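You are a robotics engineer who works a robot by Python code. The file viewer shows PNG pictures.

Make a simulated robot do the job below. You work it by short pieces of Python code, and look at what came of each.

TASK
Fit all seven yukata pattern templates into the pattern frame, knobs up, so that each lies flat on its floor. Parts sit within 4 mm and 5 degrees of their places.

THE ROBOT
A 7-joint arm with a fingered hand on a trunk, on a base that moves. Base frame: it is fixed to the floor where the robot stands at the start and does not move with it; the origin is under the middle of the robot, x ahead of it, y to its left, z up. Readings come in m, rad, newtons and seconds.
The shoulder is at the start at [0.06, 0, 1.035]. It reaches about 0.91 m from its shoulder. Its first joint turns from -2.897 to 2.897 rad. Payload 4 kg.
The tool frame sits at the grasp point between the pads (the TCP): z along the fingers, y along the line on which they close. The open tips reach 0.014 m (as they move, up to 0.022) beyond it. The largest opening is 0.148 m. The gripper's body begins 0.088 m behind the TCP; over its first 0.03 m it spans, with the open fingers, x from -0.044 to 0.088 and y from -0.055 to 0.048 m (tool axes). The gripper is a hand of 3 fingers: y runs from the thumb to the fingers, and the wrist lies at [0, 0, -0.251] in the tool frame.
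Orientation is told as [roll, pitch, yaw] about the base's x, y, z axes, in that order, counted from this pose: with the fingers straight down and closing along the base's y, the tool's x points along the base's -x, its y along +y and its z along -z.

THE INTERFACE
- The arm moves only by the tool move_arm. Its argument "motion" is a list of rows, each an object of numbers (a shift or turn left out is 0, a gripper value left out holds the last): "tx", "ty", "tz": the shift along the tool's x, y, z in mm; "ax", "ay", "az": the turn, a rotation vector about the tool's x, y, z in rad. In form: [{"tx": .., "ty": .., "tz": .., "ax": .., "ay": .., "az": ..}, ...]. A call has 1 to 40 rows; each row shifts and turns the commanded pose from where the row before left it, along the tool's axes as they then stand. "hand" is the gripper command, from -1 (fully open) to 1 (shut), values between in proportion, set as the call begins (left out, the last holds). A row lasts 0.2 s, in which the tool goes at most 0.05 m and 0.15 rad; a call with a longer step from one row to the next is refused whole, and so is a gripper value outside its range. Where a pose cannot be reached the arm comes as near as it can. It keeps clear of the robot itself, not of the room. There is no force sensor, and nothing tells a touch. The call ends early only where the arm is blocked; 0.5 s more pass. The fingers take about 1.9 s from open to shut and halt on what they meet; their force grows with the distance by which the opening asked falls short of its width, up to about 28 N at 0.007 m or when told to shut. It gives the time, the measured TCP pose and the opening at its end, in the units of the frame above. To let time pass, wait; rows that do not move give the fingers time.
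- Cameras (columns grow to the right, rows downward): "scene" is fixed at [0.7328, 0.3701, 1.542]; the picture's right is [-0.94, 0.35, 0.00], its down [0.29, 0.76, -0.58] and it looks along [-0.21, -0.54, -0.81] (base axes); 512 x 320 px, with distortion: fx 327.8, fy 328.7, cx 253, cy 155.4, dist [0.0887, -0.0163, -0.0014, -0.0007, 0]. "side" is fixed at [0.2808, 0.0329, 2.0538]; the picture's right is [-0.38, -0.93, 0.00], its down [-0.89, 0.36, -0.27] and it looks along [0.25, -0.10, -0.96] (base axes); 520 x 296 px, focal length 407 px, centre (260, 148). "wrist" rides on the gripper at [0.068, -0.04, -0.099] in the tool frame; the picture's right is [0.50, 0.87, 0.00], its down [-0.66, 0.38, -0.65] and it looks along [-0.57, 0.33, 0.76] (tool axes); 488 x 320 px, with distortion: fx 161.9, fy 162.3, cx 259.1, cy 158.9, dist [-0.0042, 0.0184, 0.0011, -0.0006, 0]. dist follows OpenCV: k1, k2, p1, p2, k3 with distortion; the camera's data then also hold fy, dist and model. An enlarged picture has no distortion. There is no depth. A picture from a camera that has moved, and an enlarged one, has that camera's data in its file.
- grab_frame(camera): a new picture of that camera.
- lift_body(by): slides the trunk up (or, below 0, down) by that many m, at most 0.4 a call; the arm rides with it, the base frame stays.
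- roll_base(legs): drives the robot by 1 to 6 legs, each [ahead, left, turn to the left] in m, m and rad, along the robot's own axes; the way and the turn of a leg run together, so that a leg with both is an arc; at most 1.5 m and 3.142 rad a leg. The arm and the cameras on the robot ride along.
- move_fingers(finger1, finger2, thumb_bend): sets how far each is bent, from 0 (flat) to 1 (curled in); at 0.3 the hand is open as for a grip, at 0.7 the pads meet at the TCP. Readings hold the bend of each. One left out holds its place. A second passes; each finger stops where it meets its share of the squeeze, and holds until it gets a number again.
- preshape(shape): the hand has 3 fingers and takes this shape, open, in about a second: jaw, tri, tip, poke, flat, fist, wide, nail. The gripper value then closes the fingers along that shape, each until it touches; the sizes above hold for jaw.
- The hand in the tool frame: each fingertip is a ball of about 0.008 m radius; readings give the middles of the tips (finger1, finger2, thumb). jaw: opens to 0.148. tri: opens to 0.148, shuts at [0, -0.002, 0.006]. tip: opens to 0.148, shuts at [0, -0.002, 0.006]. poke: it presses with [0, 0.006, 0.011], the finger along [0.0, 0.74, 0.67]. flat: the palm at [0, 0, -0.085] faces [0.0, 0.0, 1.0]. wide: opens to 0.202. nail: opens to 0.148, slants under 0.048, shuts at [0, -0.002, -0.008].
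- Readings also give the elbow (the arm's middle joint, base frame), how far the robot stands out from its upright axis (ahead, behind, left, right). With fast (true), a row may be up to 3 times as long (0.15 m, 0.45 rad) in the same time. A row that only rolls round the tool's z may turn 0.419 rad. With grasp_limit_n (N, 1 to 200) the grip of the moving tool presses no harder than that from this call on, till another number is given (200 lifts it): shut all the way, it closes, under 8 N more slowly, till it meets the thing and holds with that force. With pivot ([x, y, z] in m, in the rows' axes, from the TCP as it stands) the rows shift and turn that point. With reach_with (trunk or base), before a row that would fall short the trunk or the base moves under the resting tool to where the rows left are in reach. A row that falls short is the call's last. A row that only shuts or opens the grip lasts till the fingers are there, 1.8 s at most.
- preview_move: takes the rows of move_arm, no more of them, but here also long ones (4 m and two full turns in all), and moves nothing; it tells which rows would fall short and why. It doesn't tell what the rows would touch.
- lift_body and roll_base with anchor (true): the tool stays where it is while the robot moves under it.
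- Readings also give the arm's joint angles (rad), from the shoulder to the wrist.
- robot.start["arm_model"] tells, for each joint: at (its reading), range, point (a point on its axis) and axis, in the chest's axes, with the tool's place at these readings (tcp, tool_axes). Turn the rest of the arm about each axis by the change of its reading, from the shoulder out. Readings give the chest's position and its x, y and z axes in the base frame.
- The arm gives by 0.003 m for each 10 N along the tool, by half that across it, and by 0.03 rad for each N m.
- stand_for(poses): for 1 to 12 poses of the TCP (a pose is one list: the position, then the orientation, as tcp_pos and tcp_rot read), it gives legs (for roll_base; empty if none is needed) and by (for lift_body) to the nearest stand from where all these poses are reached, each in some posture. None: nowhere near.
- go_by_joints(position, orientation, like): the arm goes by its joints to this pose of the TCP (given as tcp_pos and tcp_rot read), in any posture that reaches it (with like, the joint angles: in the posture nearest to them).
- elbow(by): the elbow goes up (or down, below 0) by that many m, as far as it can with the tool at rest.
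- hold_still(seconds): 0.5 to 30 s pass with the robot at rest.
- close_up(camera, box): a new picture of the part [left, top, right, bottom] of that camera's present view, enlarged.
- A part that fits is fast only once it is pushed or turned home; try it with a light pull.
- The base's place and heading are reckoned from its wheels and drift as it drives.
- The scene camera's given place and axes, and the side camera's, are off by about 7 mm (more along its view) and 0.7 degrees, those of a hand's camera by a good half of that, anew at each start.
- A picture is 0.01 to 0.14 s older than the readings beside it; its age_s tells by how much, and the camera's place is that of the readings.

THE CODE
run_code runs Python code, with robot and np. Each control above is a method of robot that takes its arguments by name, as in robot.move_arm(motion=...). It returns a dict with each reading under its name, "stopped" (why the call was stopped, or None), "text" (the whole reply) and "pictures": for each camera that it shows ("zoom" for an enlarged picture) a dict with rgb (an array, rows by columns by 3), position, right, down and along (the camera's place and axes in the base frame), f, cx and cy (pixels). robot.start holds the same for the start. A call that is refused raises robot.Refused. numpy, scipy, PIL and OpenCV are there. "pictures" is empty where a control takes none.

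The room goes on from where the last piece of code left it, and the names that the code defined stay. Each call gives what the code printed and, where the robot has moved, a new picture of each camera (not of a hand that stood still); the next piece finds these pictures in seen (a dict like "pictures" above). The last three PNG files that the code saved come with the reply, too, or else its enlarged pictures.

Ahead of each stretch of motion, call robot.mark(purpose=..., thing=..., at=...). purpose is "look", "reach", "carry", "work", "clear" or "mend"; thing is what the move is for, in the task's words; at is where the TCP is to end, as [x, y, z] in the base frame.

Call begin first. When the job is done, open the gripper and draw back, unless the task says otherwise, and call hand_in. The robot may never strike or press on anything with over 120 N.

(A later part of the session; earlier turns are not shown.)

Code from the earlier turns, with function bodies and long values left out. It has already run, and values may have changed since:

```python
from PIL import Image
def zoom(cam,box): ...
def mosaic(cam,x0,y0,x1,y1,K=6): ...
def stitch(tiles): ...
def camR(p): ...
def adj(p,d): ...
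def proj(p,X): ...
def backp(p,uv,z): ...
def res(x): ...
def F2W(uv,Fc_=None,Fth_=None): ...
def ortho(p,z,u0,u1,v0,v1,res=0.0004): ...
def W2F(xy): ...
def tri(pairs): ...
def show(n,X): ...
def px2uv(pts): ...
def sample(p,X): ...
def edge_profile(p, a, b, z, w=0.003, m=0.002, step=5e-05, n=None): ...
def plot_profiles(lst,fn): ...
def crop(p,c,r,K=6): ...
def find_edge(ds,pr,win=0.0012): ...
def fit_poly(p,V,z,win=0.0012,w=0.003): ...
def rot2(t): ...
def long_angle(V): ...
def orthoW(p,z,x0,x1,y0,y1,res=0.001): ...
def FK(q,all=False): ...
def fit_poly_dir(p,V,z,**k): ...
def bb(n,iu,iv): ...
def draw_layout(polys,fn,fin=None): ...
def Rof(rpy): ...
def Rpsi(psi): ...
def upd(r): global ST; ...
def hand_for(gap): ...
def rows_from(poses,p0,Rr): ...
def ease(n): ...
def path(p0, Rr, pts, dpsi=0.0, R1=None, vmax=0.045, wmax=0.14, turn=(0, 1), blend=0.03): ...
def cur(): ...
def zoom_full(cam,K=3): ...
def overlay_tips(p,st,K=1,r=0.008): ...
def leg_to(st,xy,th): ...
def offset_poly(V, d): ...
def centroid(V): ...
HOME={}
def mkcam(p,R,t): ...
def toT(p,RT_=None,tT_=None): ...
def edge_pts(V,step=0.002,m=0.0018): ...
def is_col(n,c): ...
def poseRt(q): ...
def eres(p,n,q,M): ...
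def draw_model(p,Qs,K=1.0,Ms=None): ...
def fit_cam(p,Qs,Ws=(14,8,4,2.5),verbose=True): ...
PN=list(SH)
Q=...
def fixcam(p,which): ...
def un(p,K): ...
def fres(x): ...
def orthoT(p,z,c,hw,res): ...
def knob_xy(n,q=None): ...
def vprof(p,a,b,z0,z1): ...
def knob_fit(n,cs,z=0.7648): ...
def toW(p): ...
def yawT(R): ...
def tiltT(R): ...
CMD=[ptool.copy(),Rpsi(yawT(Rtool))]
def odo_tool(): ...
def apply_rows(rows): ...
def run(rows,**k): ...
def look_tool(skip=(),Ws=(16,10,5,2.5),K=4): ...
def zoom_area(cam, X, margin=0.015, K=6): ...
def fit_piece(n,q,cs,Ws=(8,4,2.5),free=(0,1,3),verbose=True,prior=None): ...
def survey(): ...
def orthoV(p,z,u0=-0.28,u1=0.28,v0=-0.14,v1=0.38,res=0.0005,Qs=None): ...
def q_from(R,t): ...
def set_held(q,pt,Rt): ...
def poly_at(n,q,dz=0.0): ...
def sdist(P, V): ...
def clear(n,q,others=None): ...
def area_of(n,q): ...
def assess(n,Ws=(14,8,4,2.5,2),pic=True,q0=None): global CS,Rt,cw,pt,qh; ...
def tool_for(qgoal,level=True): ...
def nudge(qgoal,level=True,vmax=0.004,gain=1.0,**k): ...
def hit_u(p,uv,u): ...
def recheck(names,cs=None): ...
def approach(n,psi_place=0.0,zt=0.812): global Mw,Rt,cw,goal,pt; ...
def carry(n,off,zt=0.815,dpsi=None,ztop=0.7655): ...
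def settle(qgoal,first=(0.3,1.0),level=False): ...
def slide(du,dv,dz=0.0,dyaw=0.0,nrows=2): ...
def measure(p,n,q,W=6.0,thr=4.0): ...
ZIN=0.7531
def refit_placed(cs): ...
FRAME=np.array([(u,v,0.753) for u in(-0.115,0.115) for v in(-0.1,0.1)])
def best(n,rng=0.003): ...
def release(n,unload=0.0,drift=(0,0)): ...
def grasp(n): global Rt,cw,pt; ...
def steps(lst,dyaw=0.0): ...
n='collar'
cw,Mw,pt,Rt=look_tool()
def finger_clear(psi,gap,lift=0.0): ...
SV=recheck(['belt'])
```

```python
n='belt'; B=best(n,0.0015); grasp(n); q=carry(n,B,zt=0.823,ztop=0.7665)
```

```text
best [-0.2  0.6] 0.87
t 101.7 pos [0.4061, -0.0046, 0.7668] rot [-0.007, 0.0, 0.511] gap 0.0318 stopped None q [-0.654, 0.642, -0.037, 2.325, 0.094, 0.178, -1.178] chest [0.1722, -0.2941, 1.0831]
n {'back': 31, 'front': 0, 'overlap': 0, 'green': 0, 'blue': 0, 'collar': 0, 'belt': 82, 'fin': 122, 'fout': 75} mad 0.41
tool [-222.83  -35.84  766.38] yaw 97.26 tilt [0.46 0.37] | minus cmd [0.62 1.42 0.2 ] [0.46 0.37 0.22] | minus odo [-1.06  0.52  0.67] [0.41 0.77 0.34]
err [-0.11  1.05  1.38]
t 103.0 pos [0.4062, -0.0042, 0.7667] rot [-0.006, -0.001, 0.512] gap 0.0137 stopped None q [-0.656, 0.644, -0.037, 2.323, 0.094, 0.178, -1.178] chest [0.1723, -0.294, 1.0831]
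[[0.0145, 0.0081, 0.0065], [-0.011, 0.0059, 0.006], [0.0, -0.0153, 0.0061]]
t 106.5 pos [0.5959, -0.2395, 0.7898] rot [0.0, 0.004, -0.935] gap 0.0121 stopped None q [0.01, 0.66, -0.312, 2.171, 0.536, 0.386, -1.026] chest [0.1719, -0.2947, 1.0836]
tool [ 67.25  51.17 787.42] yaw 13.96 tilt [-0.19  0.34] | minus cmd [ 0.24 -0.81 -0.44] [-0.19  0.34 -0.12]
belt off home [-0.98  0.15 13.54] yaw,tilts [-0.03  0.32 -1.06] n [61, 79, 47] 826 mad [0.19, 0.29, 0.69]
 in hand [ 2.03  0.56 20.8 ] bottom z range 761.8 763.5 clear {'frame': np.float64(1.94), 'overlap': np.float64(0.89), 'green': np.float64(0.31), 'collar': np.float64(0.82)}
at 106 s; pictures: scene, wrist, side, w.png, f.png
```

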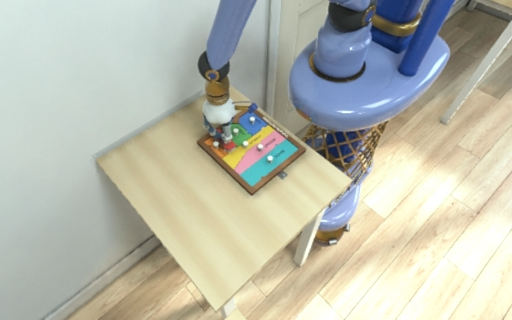

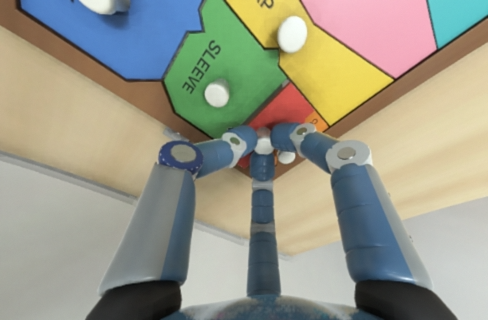

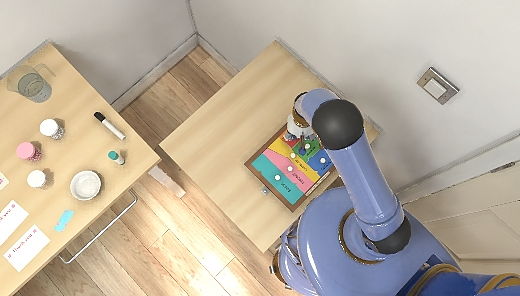

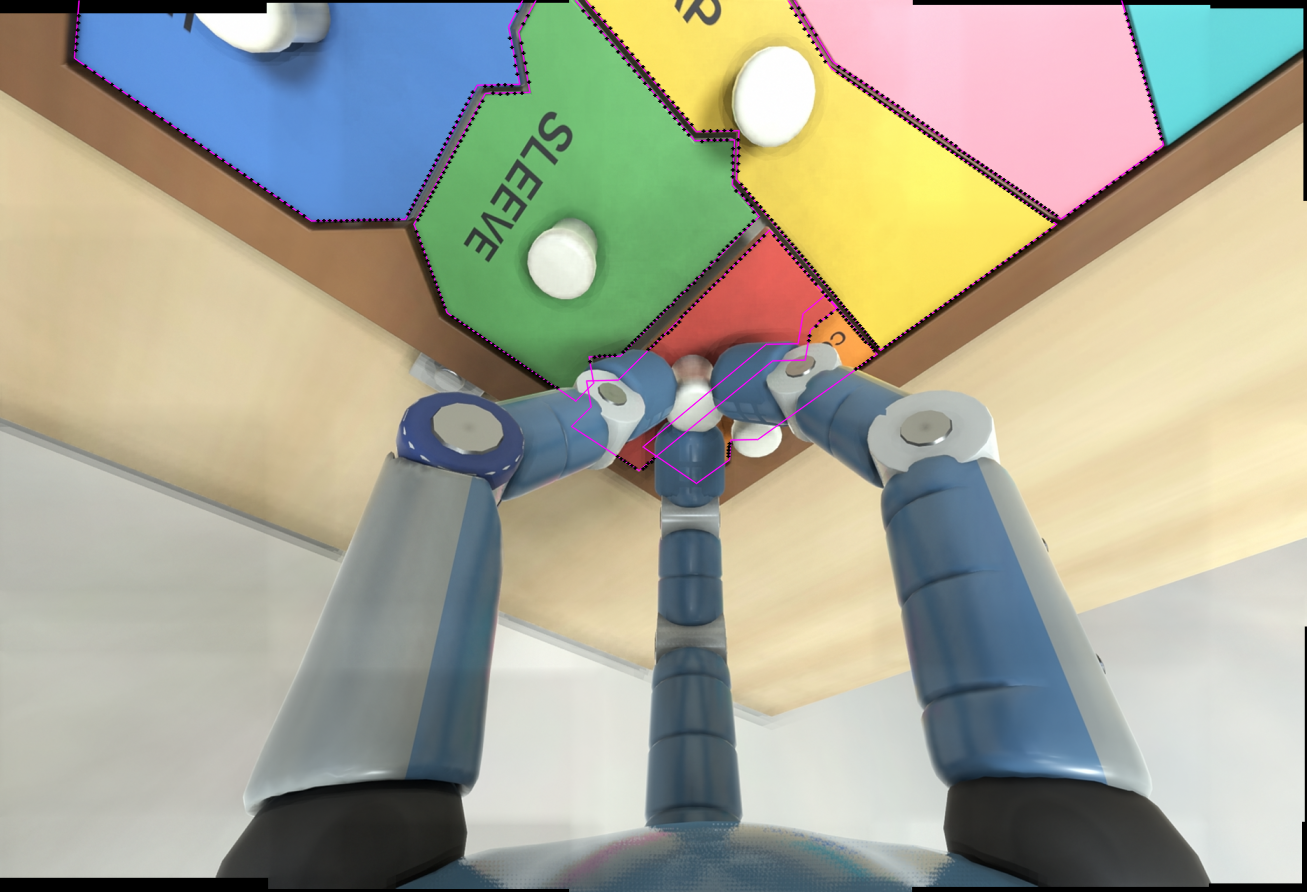

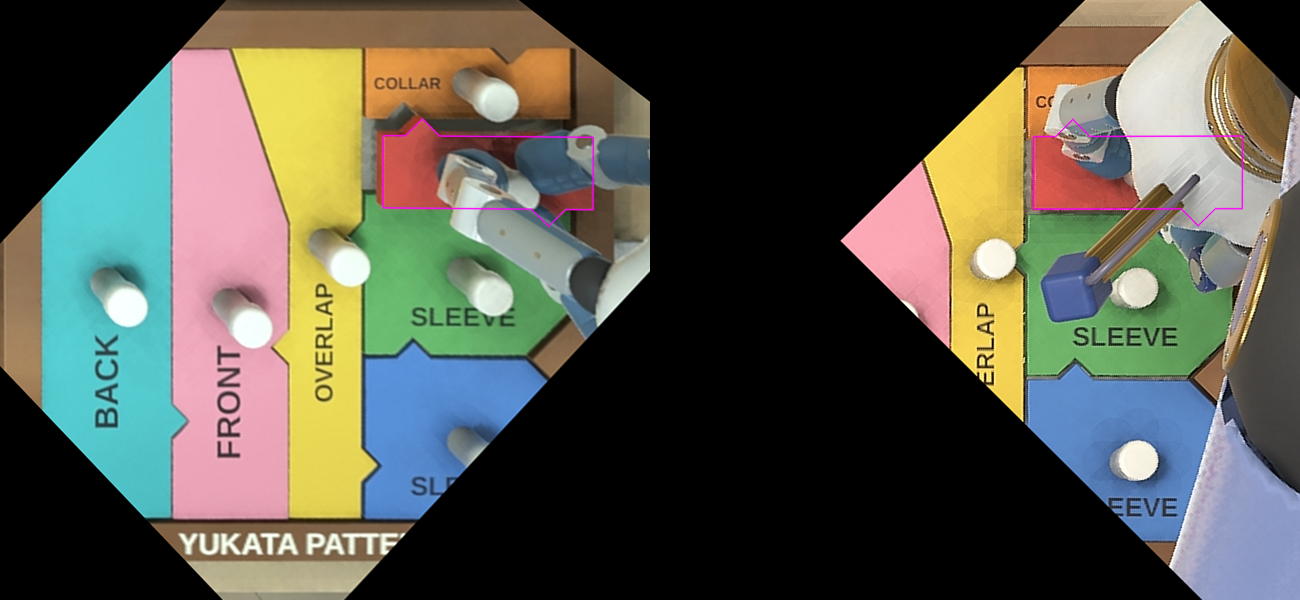

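```python
steps([(0.3,0.2,-2.0),(0.55,0.3,-4.8),(0.6,0.3,-6.2)],dyaw=-0.05)
q=assess(n)
```

```text
t 107.4 pos [0.597, -0.2401, 0.7802] rot [0.0, 0.004, -0.935] gap 0.0122 stopped None q [0.026, 0.679, -0.297, 2.164, 0.543, 0.368, -1.037] chest [0.1722, -0.2946, 1.0836]
tool [ 68.42  52.17 780.04] yaw 13.96 tilt [-0.16  0.31] | minus cmd [ 0.82 -0.11 -1.62] [-0.16  0.31 -0.06]
belt off home [0.18 0.81 7.21] yaw,tilts [ 0.14 -0.02 -1.51] n [62, 79, 47] 786 mad [0.34, 0.18, 0.26]
 in hand [ 2.15  0.23 19.74] bottom z range 755.2 757.4 clear {'frame': np.float64(0.75), 'overlap': np.float64(2.03), 'green': np.float64(0.8), 'collar': np.float64(0.54)}
at 107 s; pictures: scene, wrist, side, w.png, f.png
```

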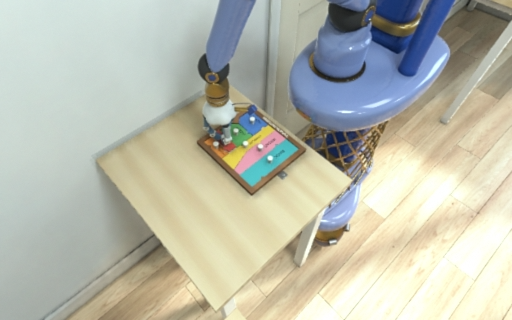

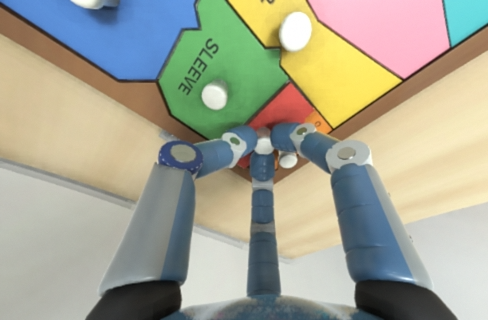

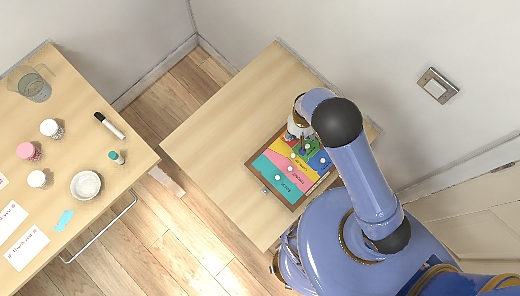

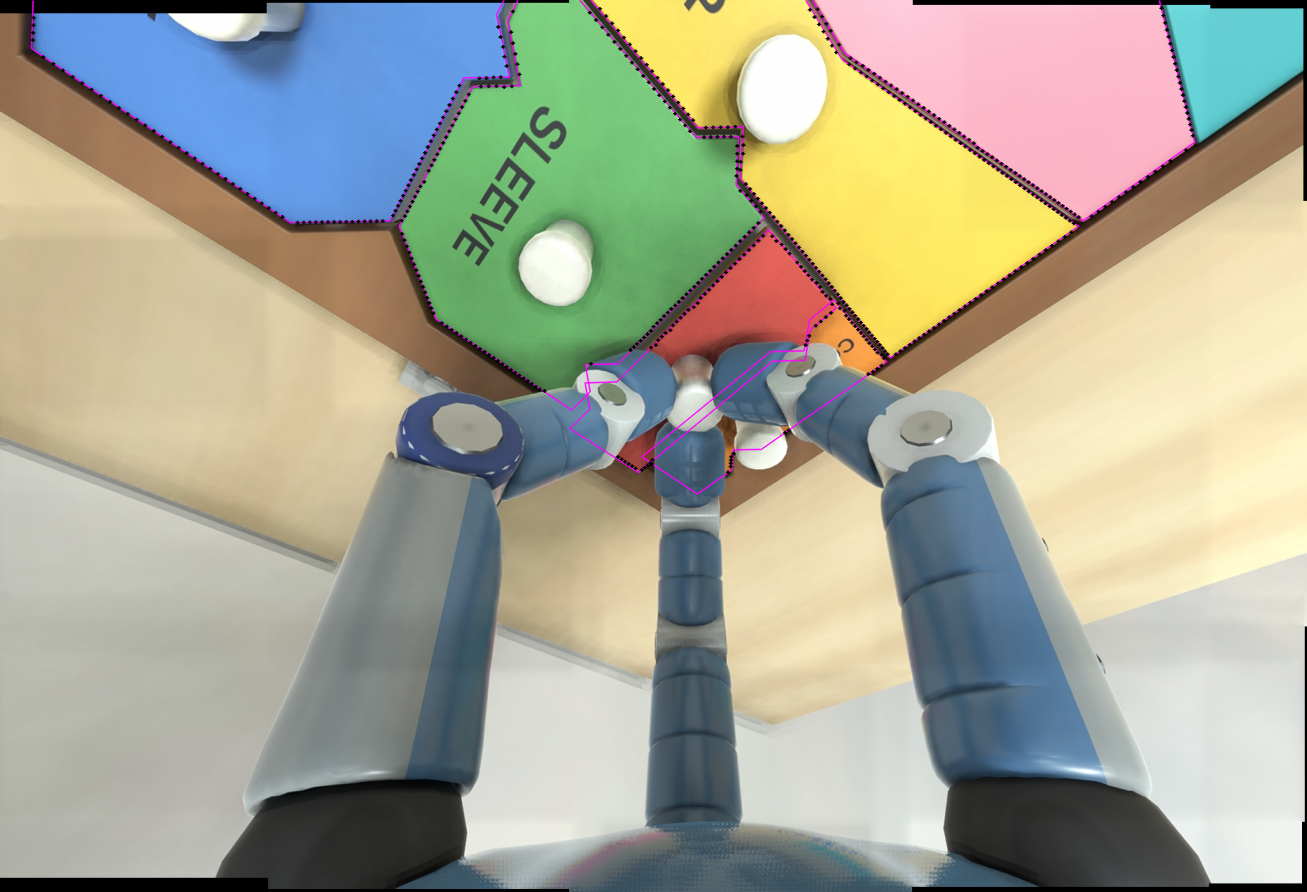

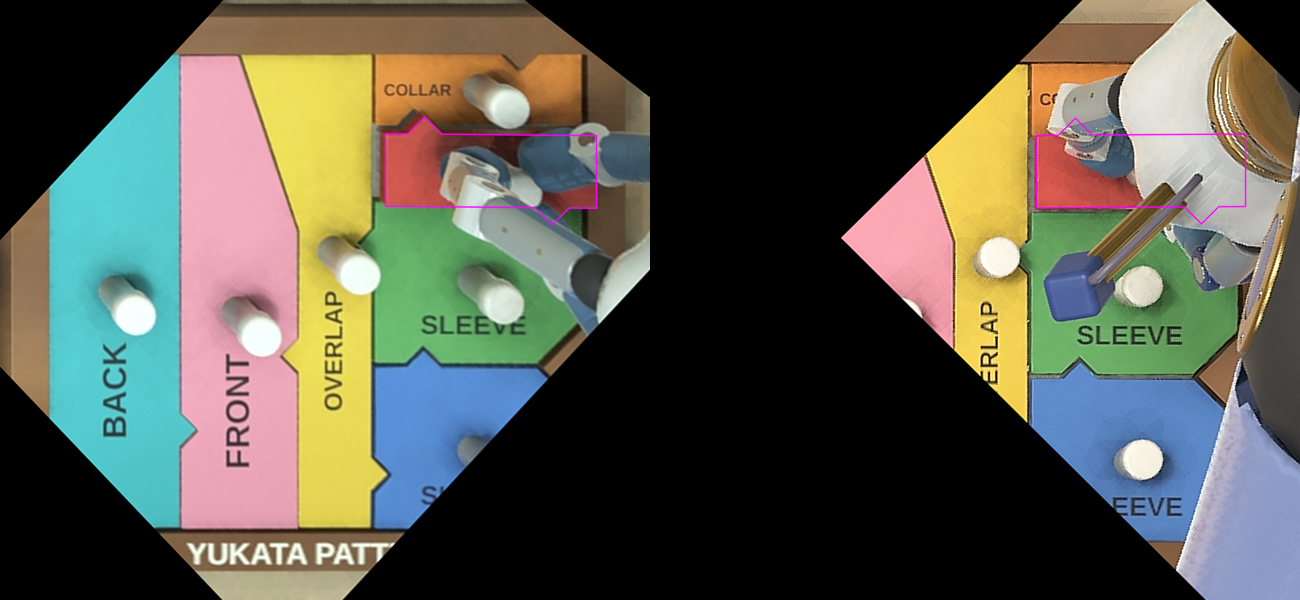

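```python
steps([(-0.2,-0.1,-1.0),(-0.25,-0.15,-2.8),(-0.25,-0.15,-4.3)])
q=assess(n)
if q[2]<0.7572 and np.abs(q[4:]).max()<0.045:
    dz=(ZIN-q[2])*1000-0.1
    steps([(0,0,dz*0.6),(0,0,dz)])
    q=assess(n)
```

```text
t 108.5 pos [0.5968, -0.2397, 0.7778] rot [0.0, 0.004, -0.935] gap 0.0122 stopped None q [0.033, 0.689, -0.288, 2.162, 0.548, 0.36, -1.04] chest [0.1721, -0.2947, 1.0836]
tool [ 68.27  51.84 776.26] yaw 14.11 tilt [0.08 0.36] | minus cmd [ 0.91 -0.28 -1.09] [0.08 0.36 0.08]
belt off home [-0.39  0.61  2.51] yaw,tilts [ 0.45  0.02 -0.66] n [64, 80, 46] 754 mad [0.23, 0.19, 0.37]
 in hand [ 2.52  0.36 20.67] bottom z range 751.1 752.1 clear {'frame': np.float64(1.26), 'overlap': np.float64(1.35), 'green': np.float64(0.56), 'collar': np.float64(0.6)}
t 109.1 pos [0.5968, -0.2407, 0.7759] rot [0.0, 0.004, -0.935] gap 0.0122 stopped None q [0.037, 0.695, -0.281, 2.162, 0.552, 0.353, -1.044] chest [0.1721, -0.2947, 1.0836]
tool [ 67.96  51.66 773.83] yaw 14.1 tilt [0.1  0.32] | minus cmd [ 0.6  -0.46 -0.91] [0.1  0.32 0.08]
belt off home [-0.27  0.44  0.21] yaw,tilts [ 0.57  0.48 -0.46] n [63, 76, 46] 765 mad [0.21, 0.28, 0.36]
 in hand [ 2.11  0.26 20.54] bottom z range 748.9 749.8 clear {'frame': np.float64(1.11), 'overlap': np.float64(1.43), 'green': np.float64(0.32), 'collar': np.float64(0.66)}
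at 109 s; pictures: scene, wrist, side, w.png, f.png
```

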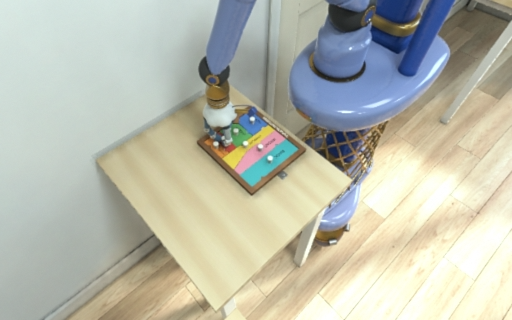

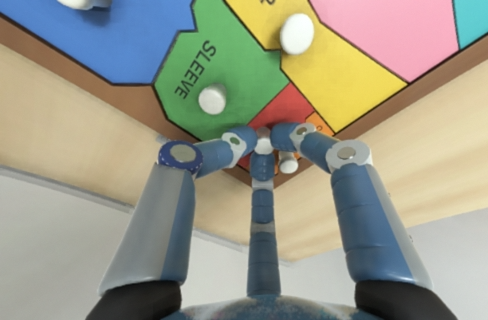

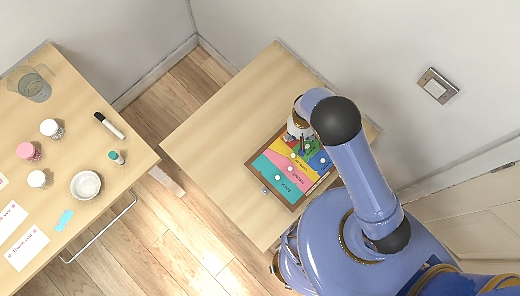

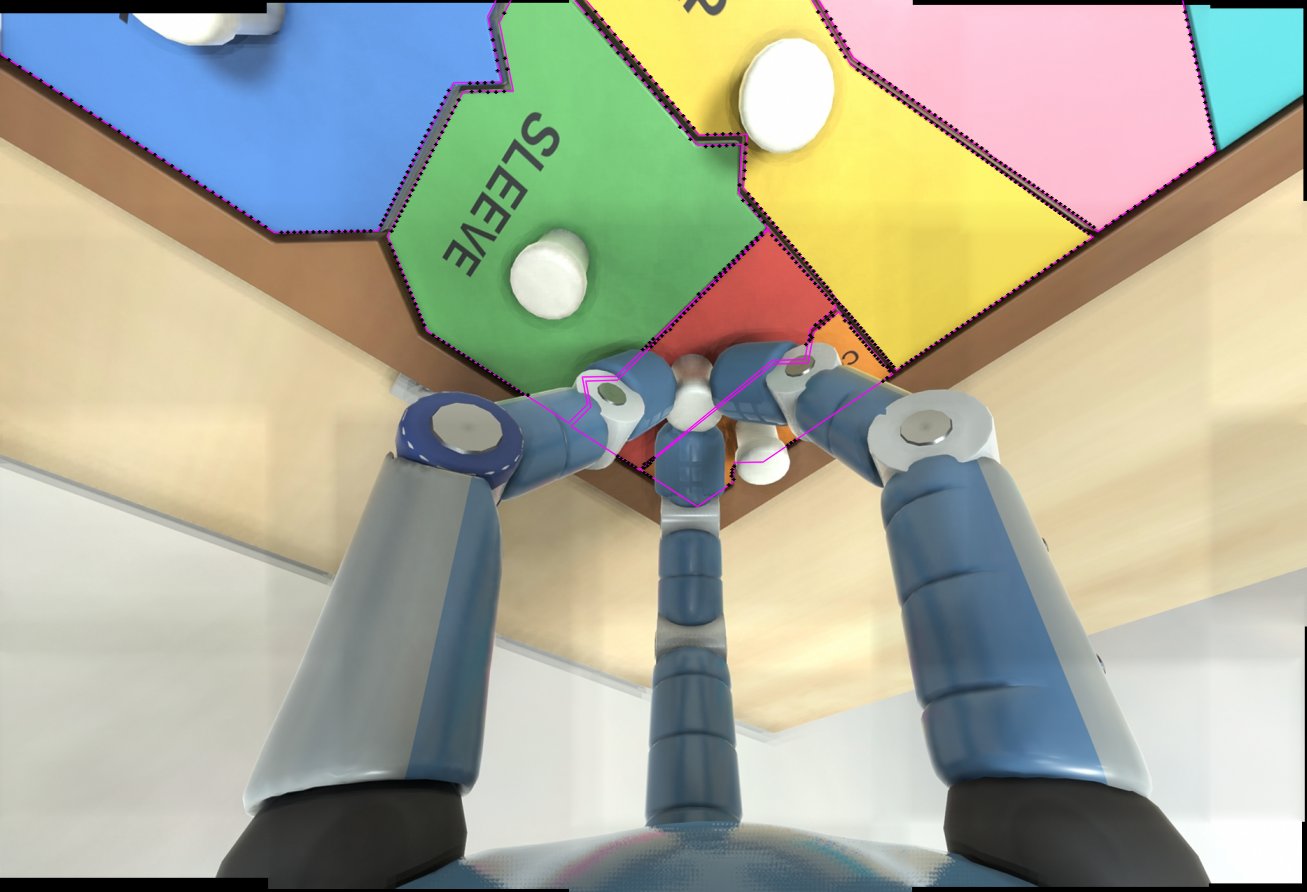

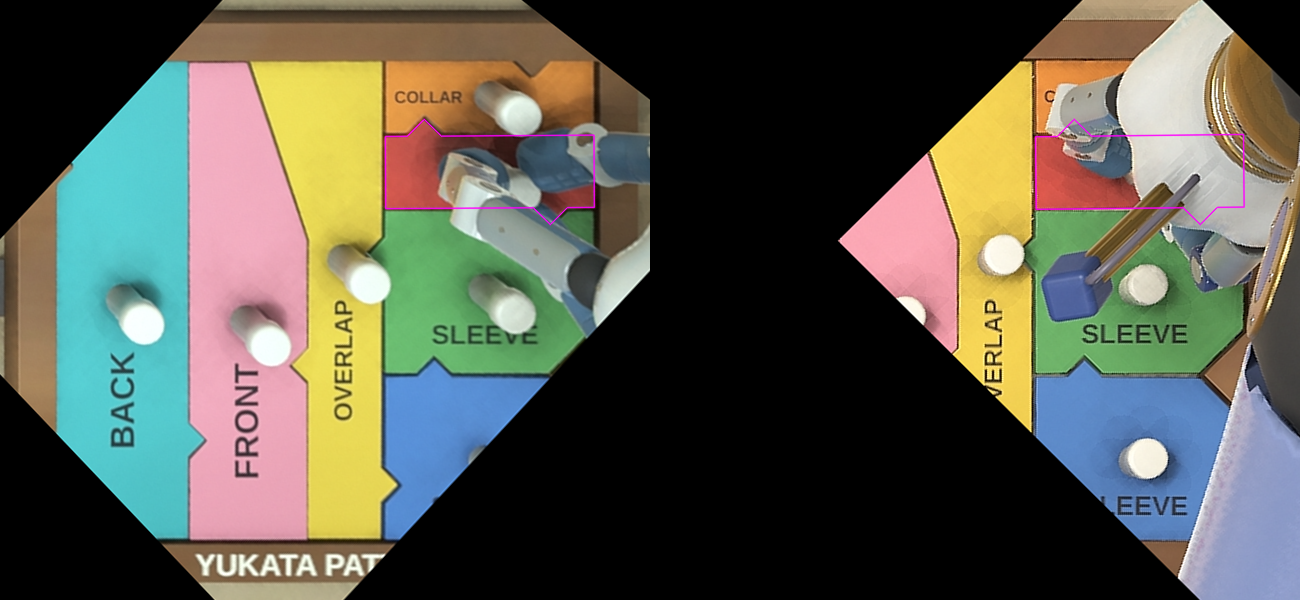

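```python
GAP=0.025
release('belt',drift=(-0.001,0))
cw,Mw,pt,Rt=look_tool(); CWf=cw
refit_placed([cw,zoom_area('scene',FRAME,0.005)])
end=np.array([0.14,0.11,0.94])
robot.mark(purpose='clear',thing='pattern frame',at=toW(end))
run(path(CMD[0],CMD[1],[CMD[0]+[0,0,0.05],end],blend=0.03),hand=-1.0)
cw,Mw,pt,Rt=look_tool()
SV=[zoom_area('side',FRAME,0.02),zoom_area('scene',FRAME,0.02)]
refit_placed(SV+[cw])
for m in PN: fit_piece(m,Q[m],SV+[cw,CWf],Ws=(3,2),free=range(6))
Image.fromarray(np.hstack([orthoV(k,ZIN,-0.13,0.13,-0.12,0.12,0.0004) for k in SV])).save('f.png')
Image.fromarray(SV[1]['rgb']).save('s.png'); Image.fromarray(draw_model(cw,{},0.7)).save('w.png')
```

```text
t 111.6 pos [0.5969, -0.2385, 0.8034] rot [0.001, 0.004, -0.935] gap 0.0257 stopped None q [-0.016, 0.62, -0.34, 2.176, 0.504, 0.421, -0.997] chest [0.1722, -0.2947, 1.0836]
n {'back': 44, 'front': 93, 'overlap': 165, 'green': 154, 'blue': 84, 'collar': 85, 'belt': 99, 'fin': 183, 'fout': 108} mad 0.48
tool [ 66.69  52.14 802.21] yaw 14.02 tilt [-0.04  0.4 ] | minus cmd [ 0.33  0.01 -0.54] [-0.04  0.4  -0.  ] | minus odo [-0.21  0.27 -0.1 ] [-0.04  0.17 -0.05]
  back off home [-0.71  0.48] -0.02 {'frame': 0.17, 'front': 0.23}
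  front off home [-0.91 -0.43] -0.0 {'frame': 0.57, 'back': 0.23, 'overlap': 0.31}
  overlap off home [-1.02  0.23] -0.19 {'frame': 0.65, 'front': 0.31, 'blue': 1.25, 'green': 1.28, 'collar': 1.58, 'belt': 1.08}
  blue off home [-0.42 -0.52] -0.29 {'frame': 0.25, 'overlap': 1.25, 'green': 1.5}
  green off home [-0.3  0.4] -0.19 {'frame': 1.2, 'overlap': 1.28, 'blue': 1.5, 'belt': 0.64}
  collar off home [-0.18  0.59] -0.01 {'frame': 0.4, 'overlap': 1.58, 'belt': 0.82}
  belt off home [-0.74  0.3 ] 0.13 {'frame': 1.71, 'overlap': 1.08, 'green': 0.64, 'collar': 0.82}
t 113.3 pos [0.6776, -0.2842, 0.9403] rot [0.0, 0.004, -0.935] gap 0.1476 stopped None q [-0.03, 0.503, -0.548, 1.819, 0.326, 0.911, -0.93] chest [0.172, -0.2947, 1.0833]
n {'back': 0, 'front': 0, 'overlap': 0, 'green': 21, 'blue': 0, 'collar': 98, 'belt': 57, 'fin': 105, 'fout': 73} mad 0.31
tool [143.32  96.75 938.81] yaw 14.27 tilt [3.88 1.42] | minus cmd [  3.32 -13.25  -1.19] [3.89 1.42 0.24] | minus odo [  3.6  -12.55  -0.4 ] [3.95 1.2  0.19]
  back off home [-0.67  0.12] 0.06 {'frame': 0.23, 'front': 0.54}
  front off home [-0.83 -0.31] 0.08 {'frame': 0.66, 'back': 0.54, 'overlap': 0.46}
  overlap off home [-1.    0.14] -0.13 {'frame': 0.77, 'front': 0.46, 'blue': 1.3, 'green': 1.17, 'collar': 1.52, 'belt': 0.87}
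  blue off home [-0.43 -0.44] -0.4 {'frame': 0.26, 'overlap': 1.3, 'green': 1.2}
  green off home [-0.49  0.34] -0.04 {'frame': 1.47, 'overlap': 1.17, 'blue': 1.2, 'belt': 0.66}
  collar off home [-0.27  0.57] 0.1 {'frame': 0.36, 'overlap': 1.52, 'belt': 0.64}
  belt off home [-0.99  0.3 ] 0.09 {'frame': 1.97, 'overlap': 0.87, 'green': 0.66, 'collar': 0.64}
back [-81.56   0.15 753.37] [0.11 0.16 1.17] n [191, 165, 0, 44] mad [0.1, 0.17, None, 0.22]
front [-31.85  -8.18 752.89] [ 0.03 -0.14  1.13] n [292, 276, 0, 93] mad [0.15, 0.11, None, 0.95]
overlap [  7.    16.22 753.1 ] [-0.18 -0.04  0.13] n [294, 254, 0, 165] mad [0.13, 0.15, None, 0.15]
green [ 63.56   4.39 753.16] [ 0.01  0.24 -0.04] n [176, 173, 21, 154] mad [0.19, 0.17, 0.42, 0.81]
blue [ 63.75 -64.59 752.79] [-0.37 -0.21 -0.04] n [139, 179, 0, 80] mad [0.17, 0.1, None, 0.22]
collar [ 65.81  81.61 752.92] [ 0.02 -1.08 -0.03] n [133, 82, 99, 85] mad [0.17, 0.12, 0.17, 0.32]
belt [ 65.09  51.31 753.05] [0.13 0.22 0.09] n [138, 130, 55, 102] mad [0.27, 0.09, 0.68, 0.12]
at 113 s; pictures: scene, wrist, side, f.png, s.png, w.png
```

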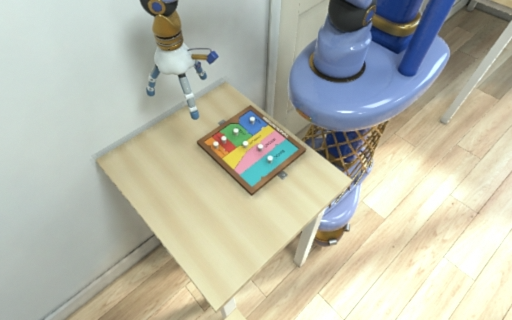

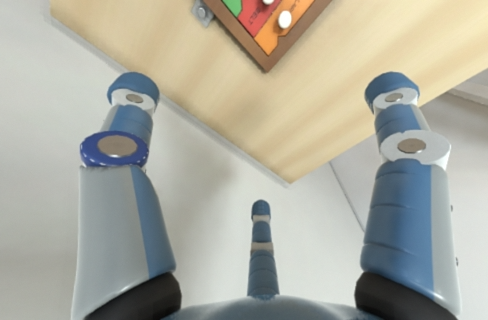

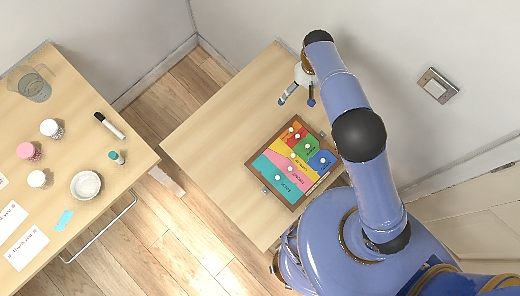

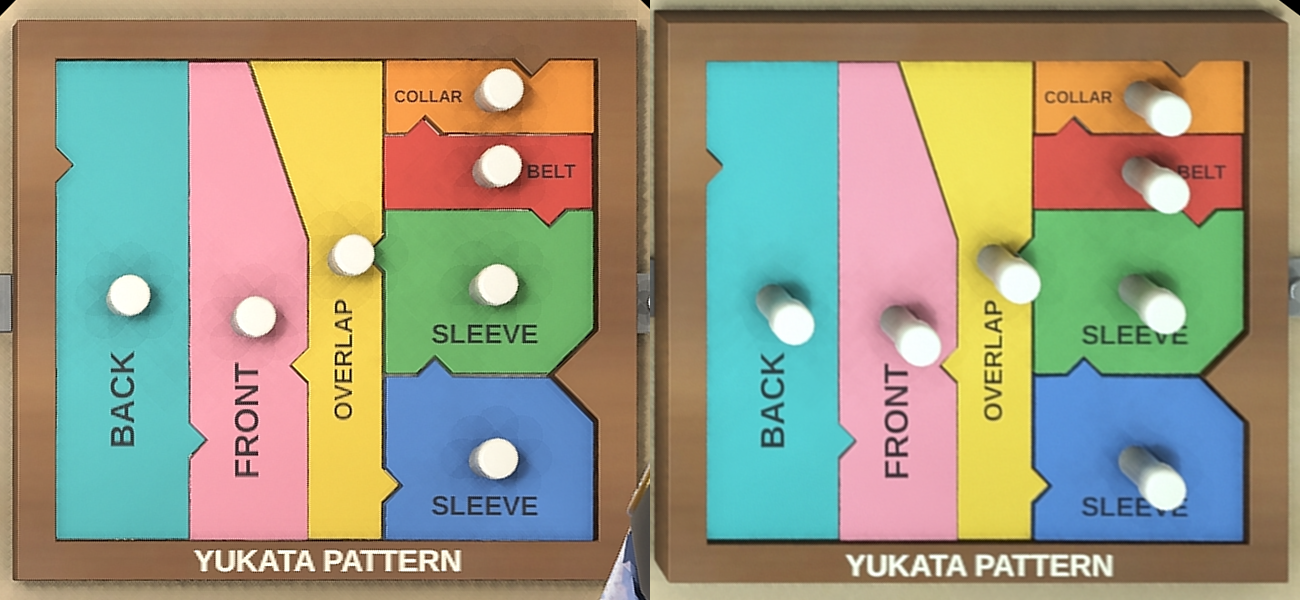

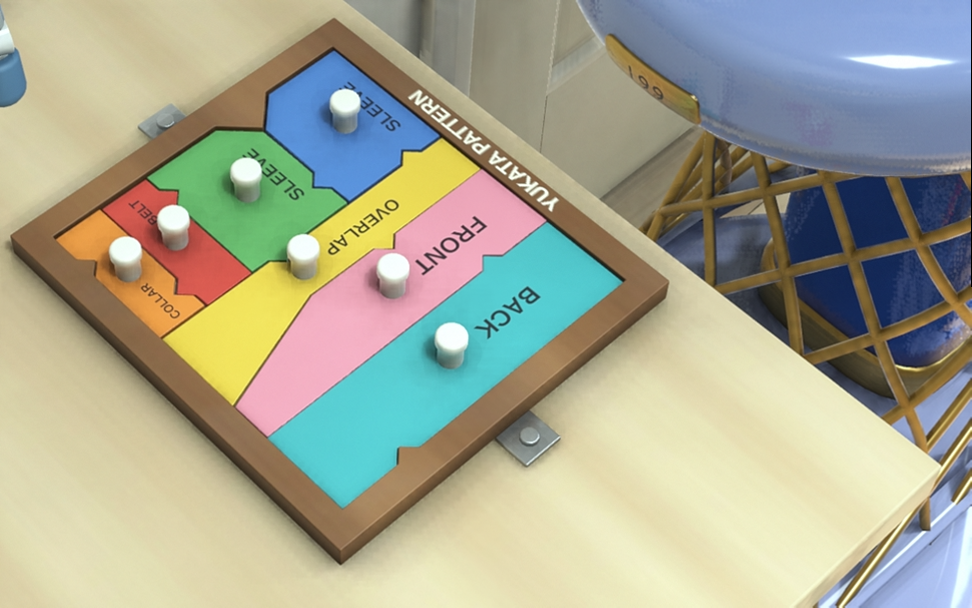

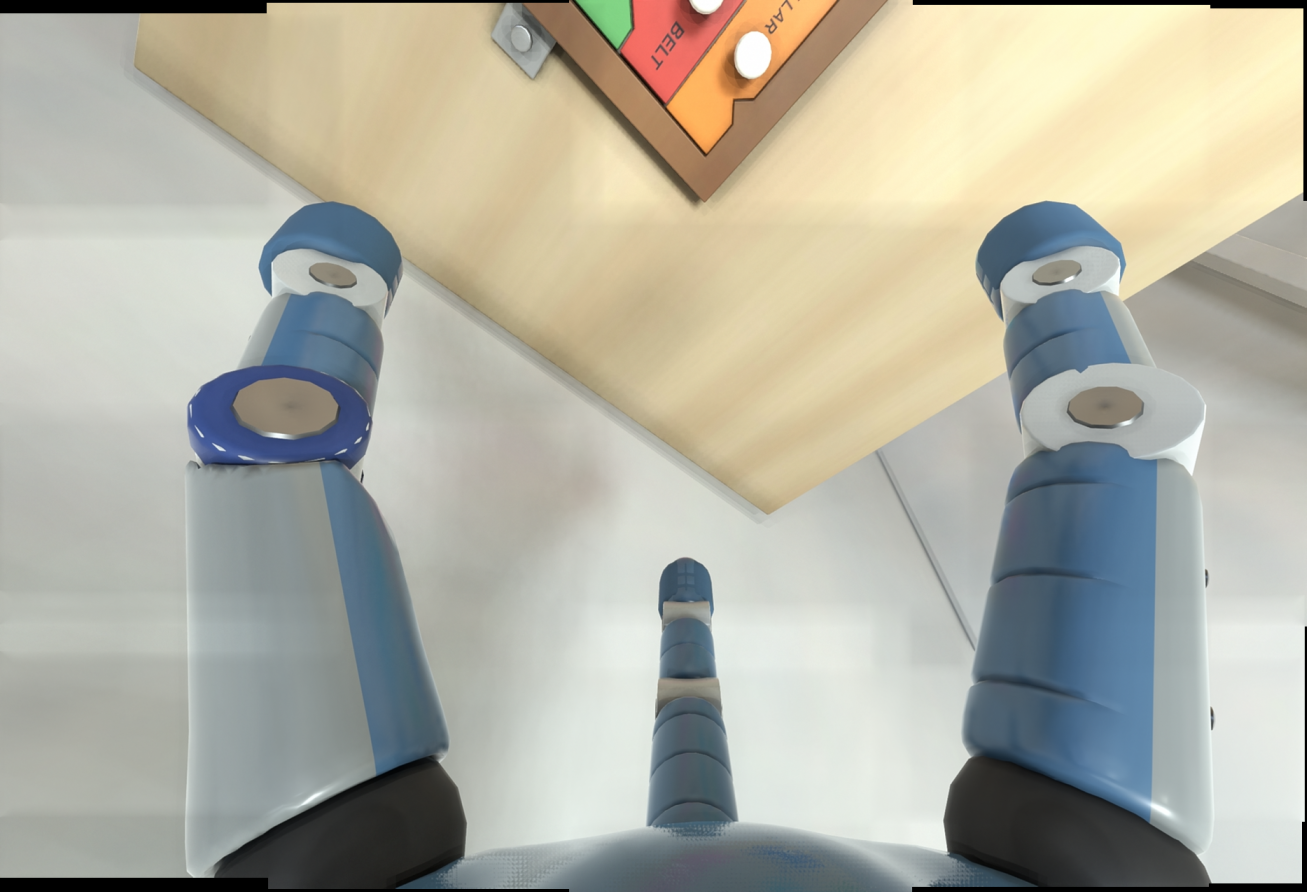

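```python
KN={n:np.zeros(2) for n in PN}
for m in PN:
    zs=np.arange(0.7700,0.7750,0.0002); o=[knob_fit(m,SV,z) for z in zs]
    i=int(np.argmin([abs(a[0][2]-0.0078)*1000+a[1] for a in o]))
    print(m,'knob top z',round(zs[i]*1000,1),'top minus base',((o[i][0][:2]-Q[m][:2])*1000).round(2),'base off home',round(np.linalg.norm(Q[m][:2]-HOME[m])*1000,2),'yaw',round(np.degrees(Q[m][3]),2))
```

```text
back knob top z 772.4 top minus base [0.17 0.11] base off home 0.68 yaw 0.06
front knob top z 772.2 top minus base [-0.06  0.05] base off home 0.89 yaw 0.08
overlap knob top z 772.2 top minus base [-0.05 -0.  ] base off home 1.01 yaw -0.13
green knob top z 772.4 top minus base [0.02 0.09] base off home 0.6 yaw -0.04
blue knob top z 772.6 top minus base [-0.06  0.16] base off home 0.61 yaw -0.4
collar knob top z 772.2 top minus base [ 0.04 -0.05] base off home 0.63 yaw 0.1
belt knob top z 772.2 top minus base [0.07 0.07] base off home 1.03 yaw 0.09
at 113 s; pictures: none, as the robot has not moved
```

Request:
hand_in()

```text
Handed in.
```

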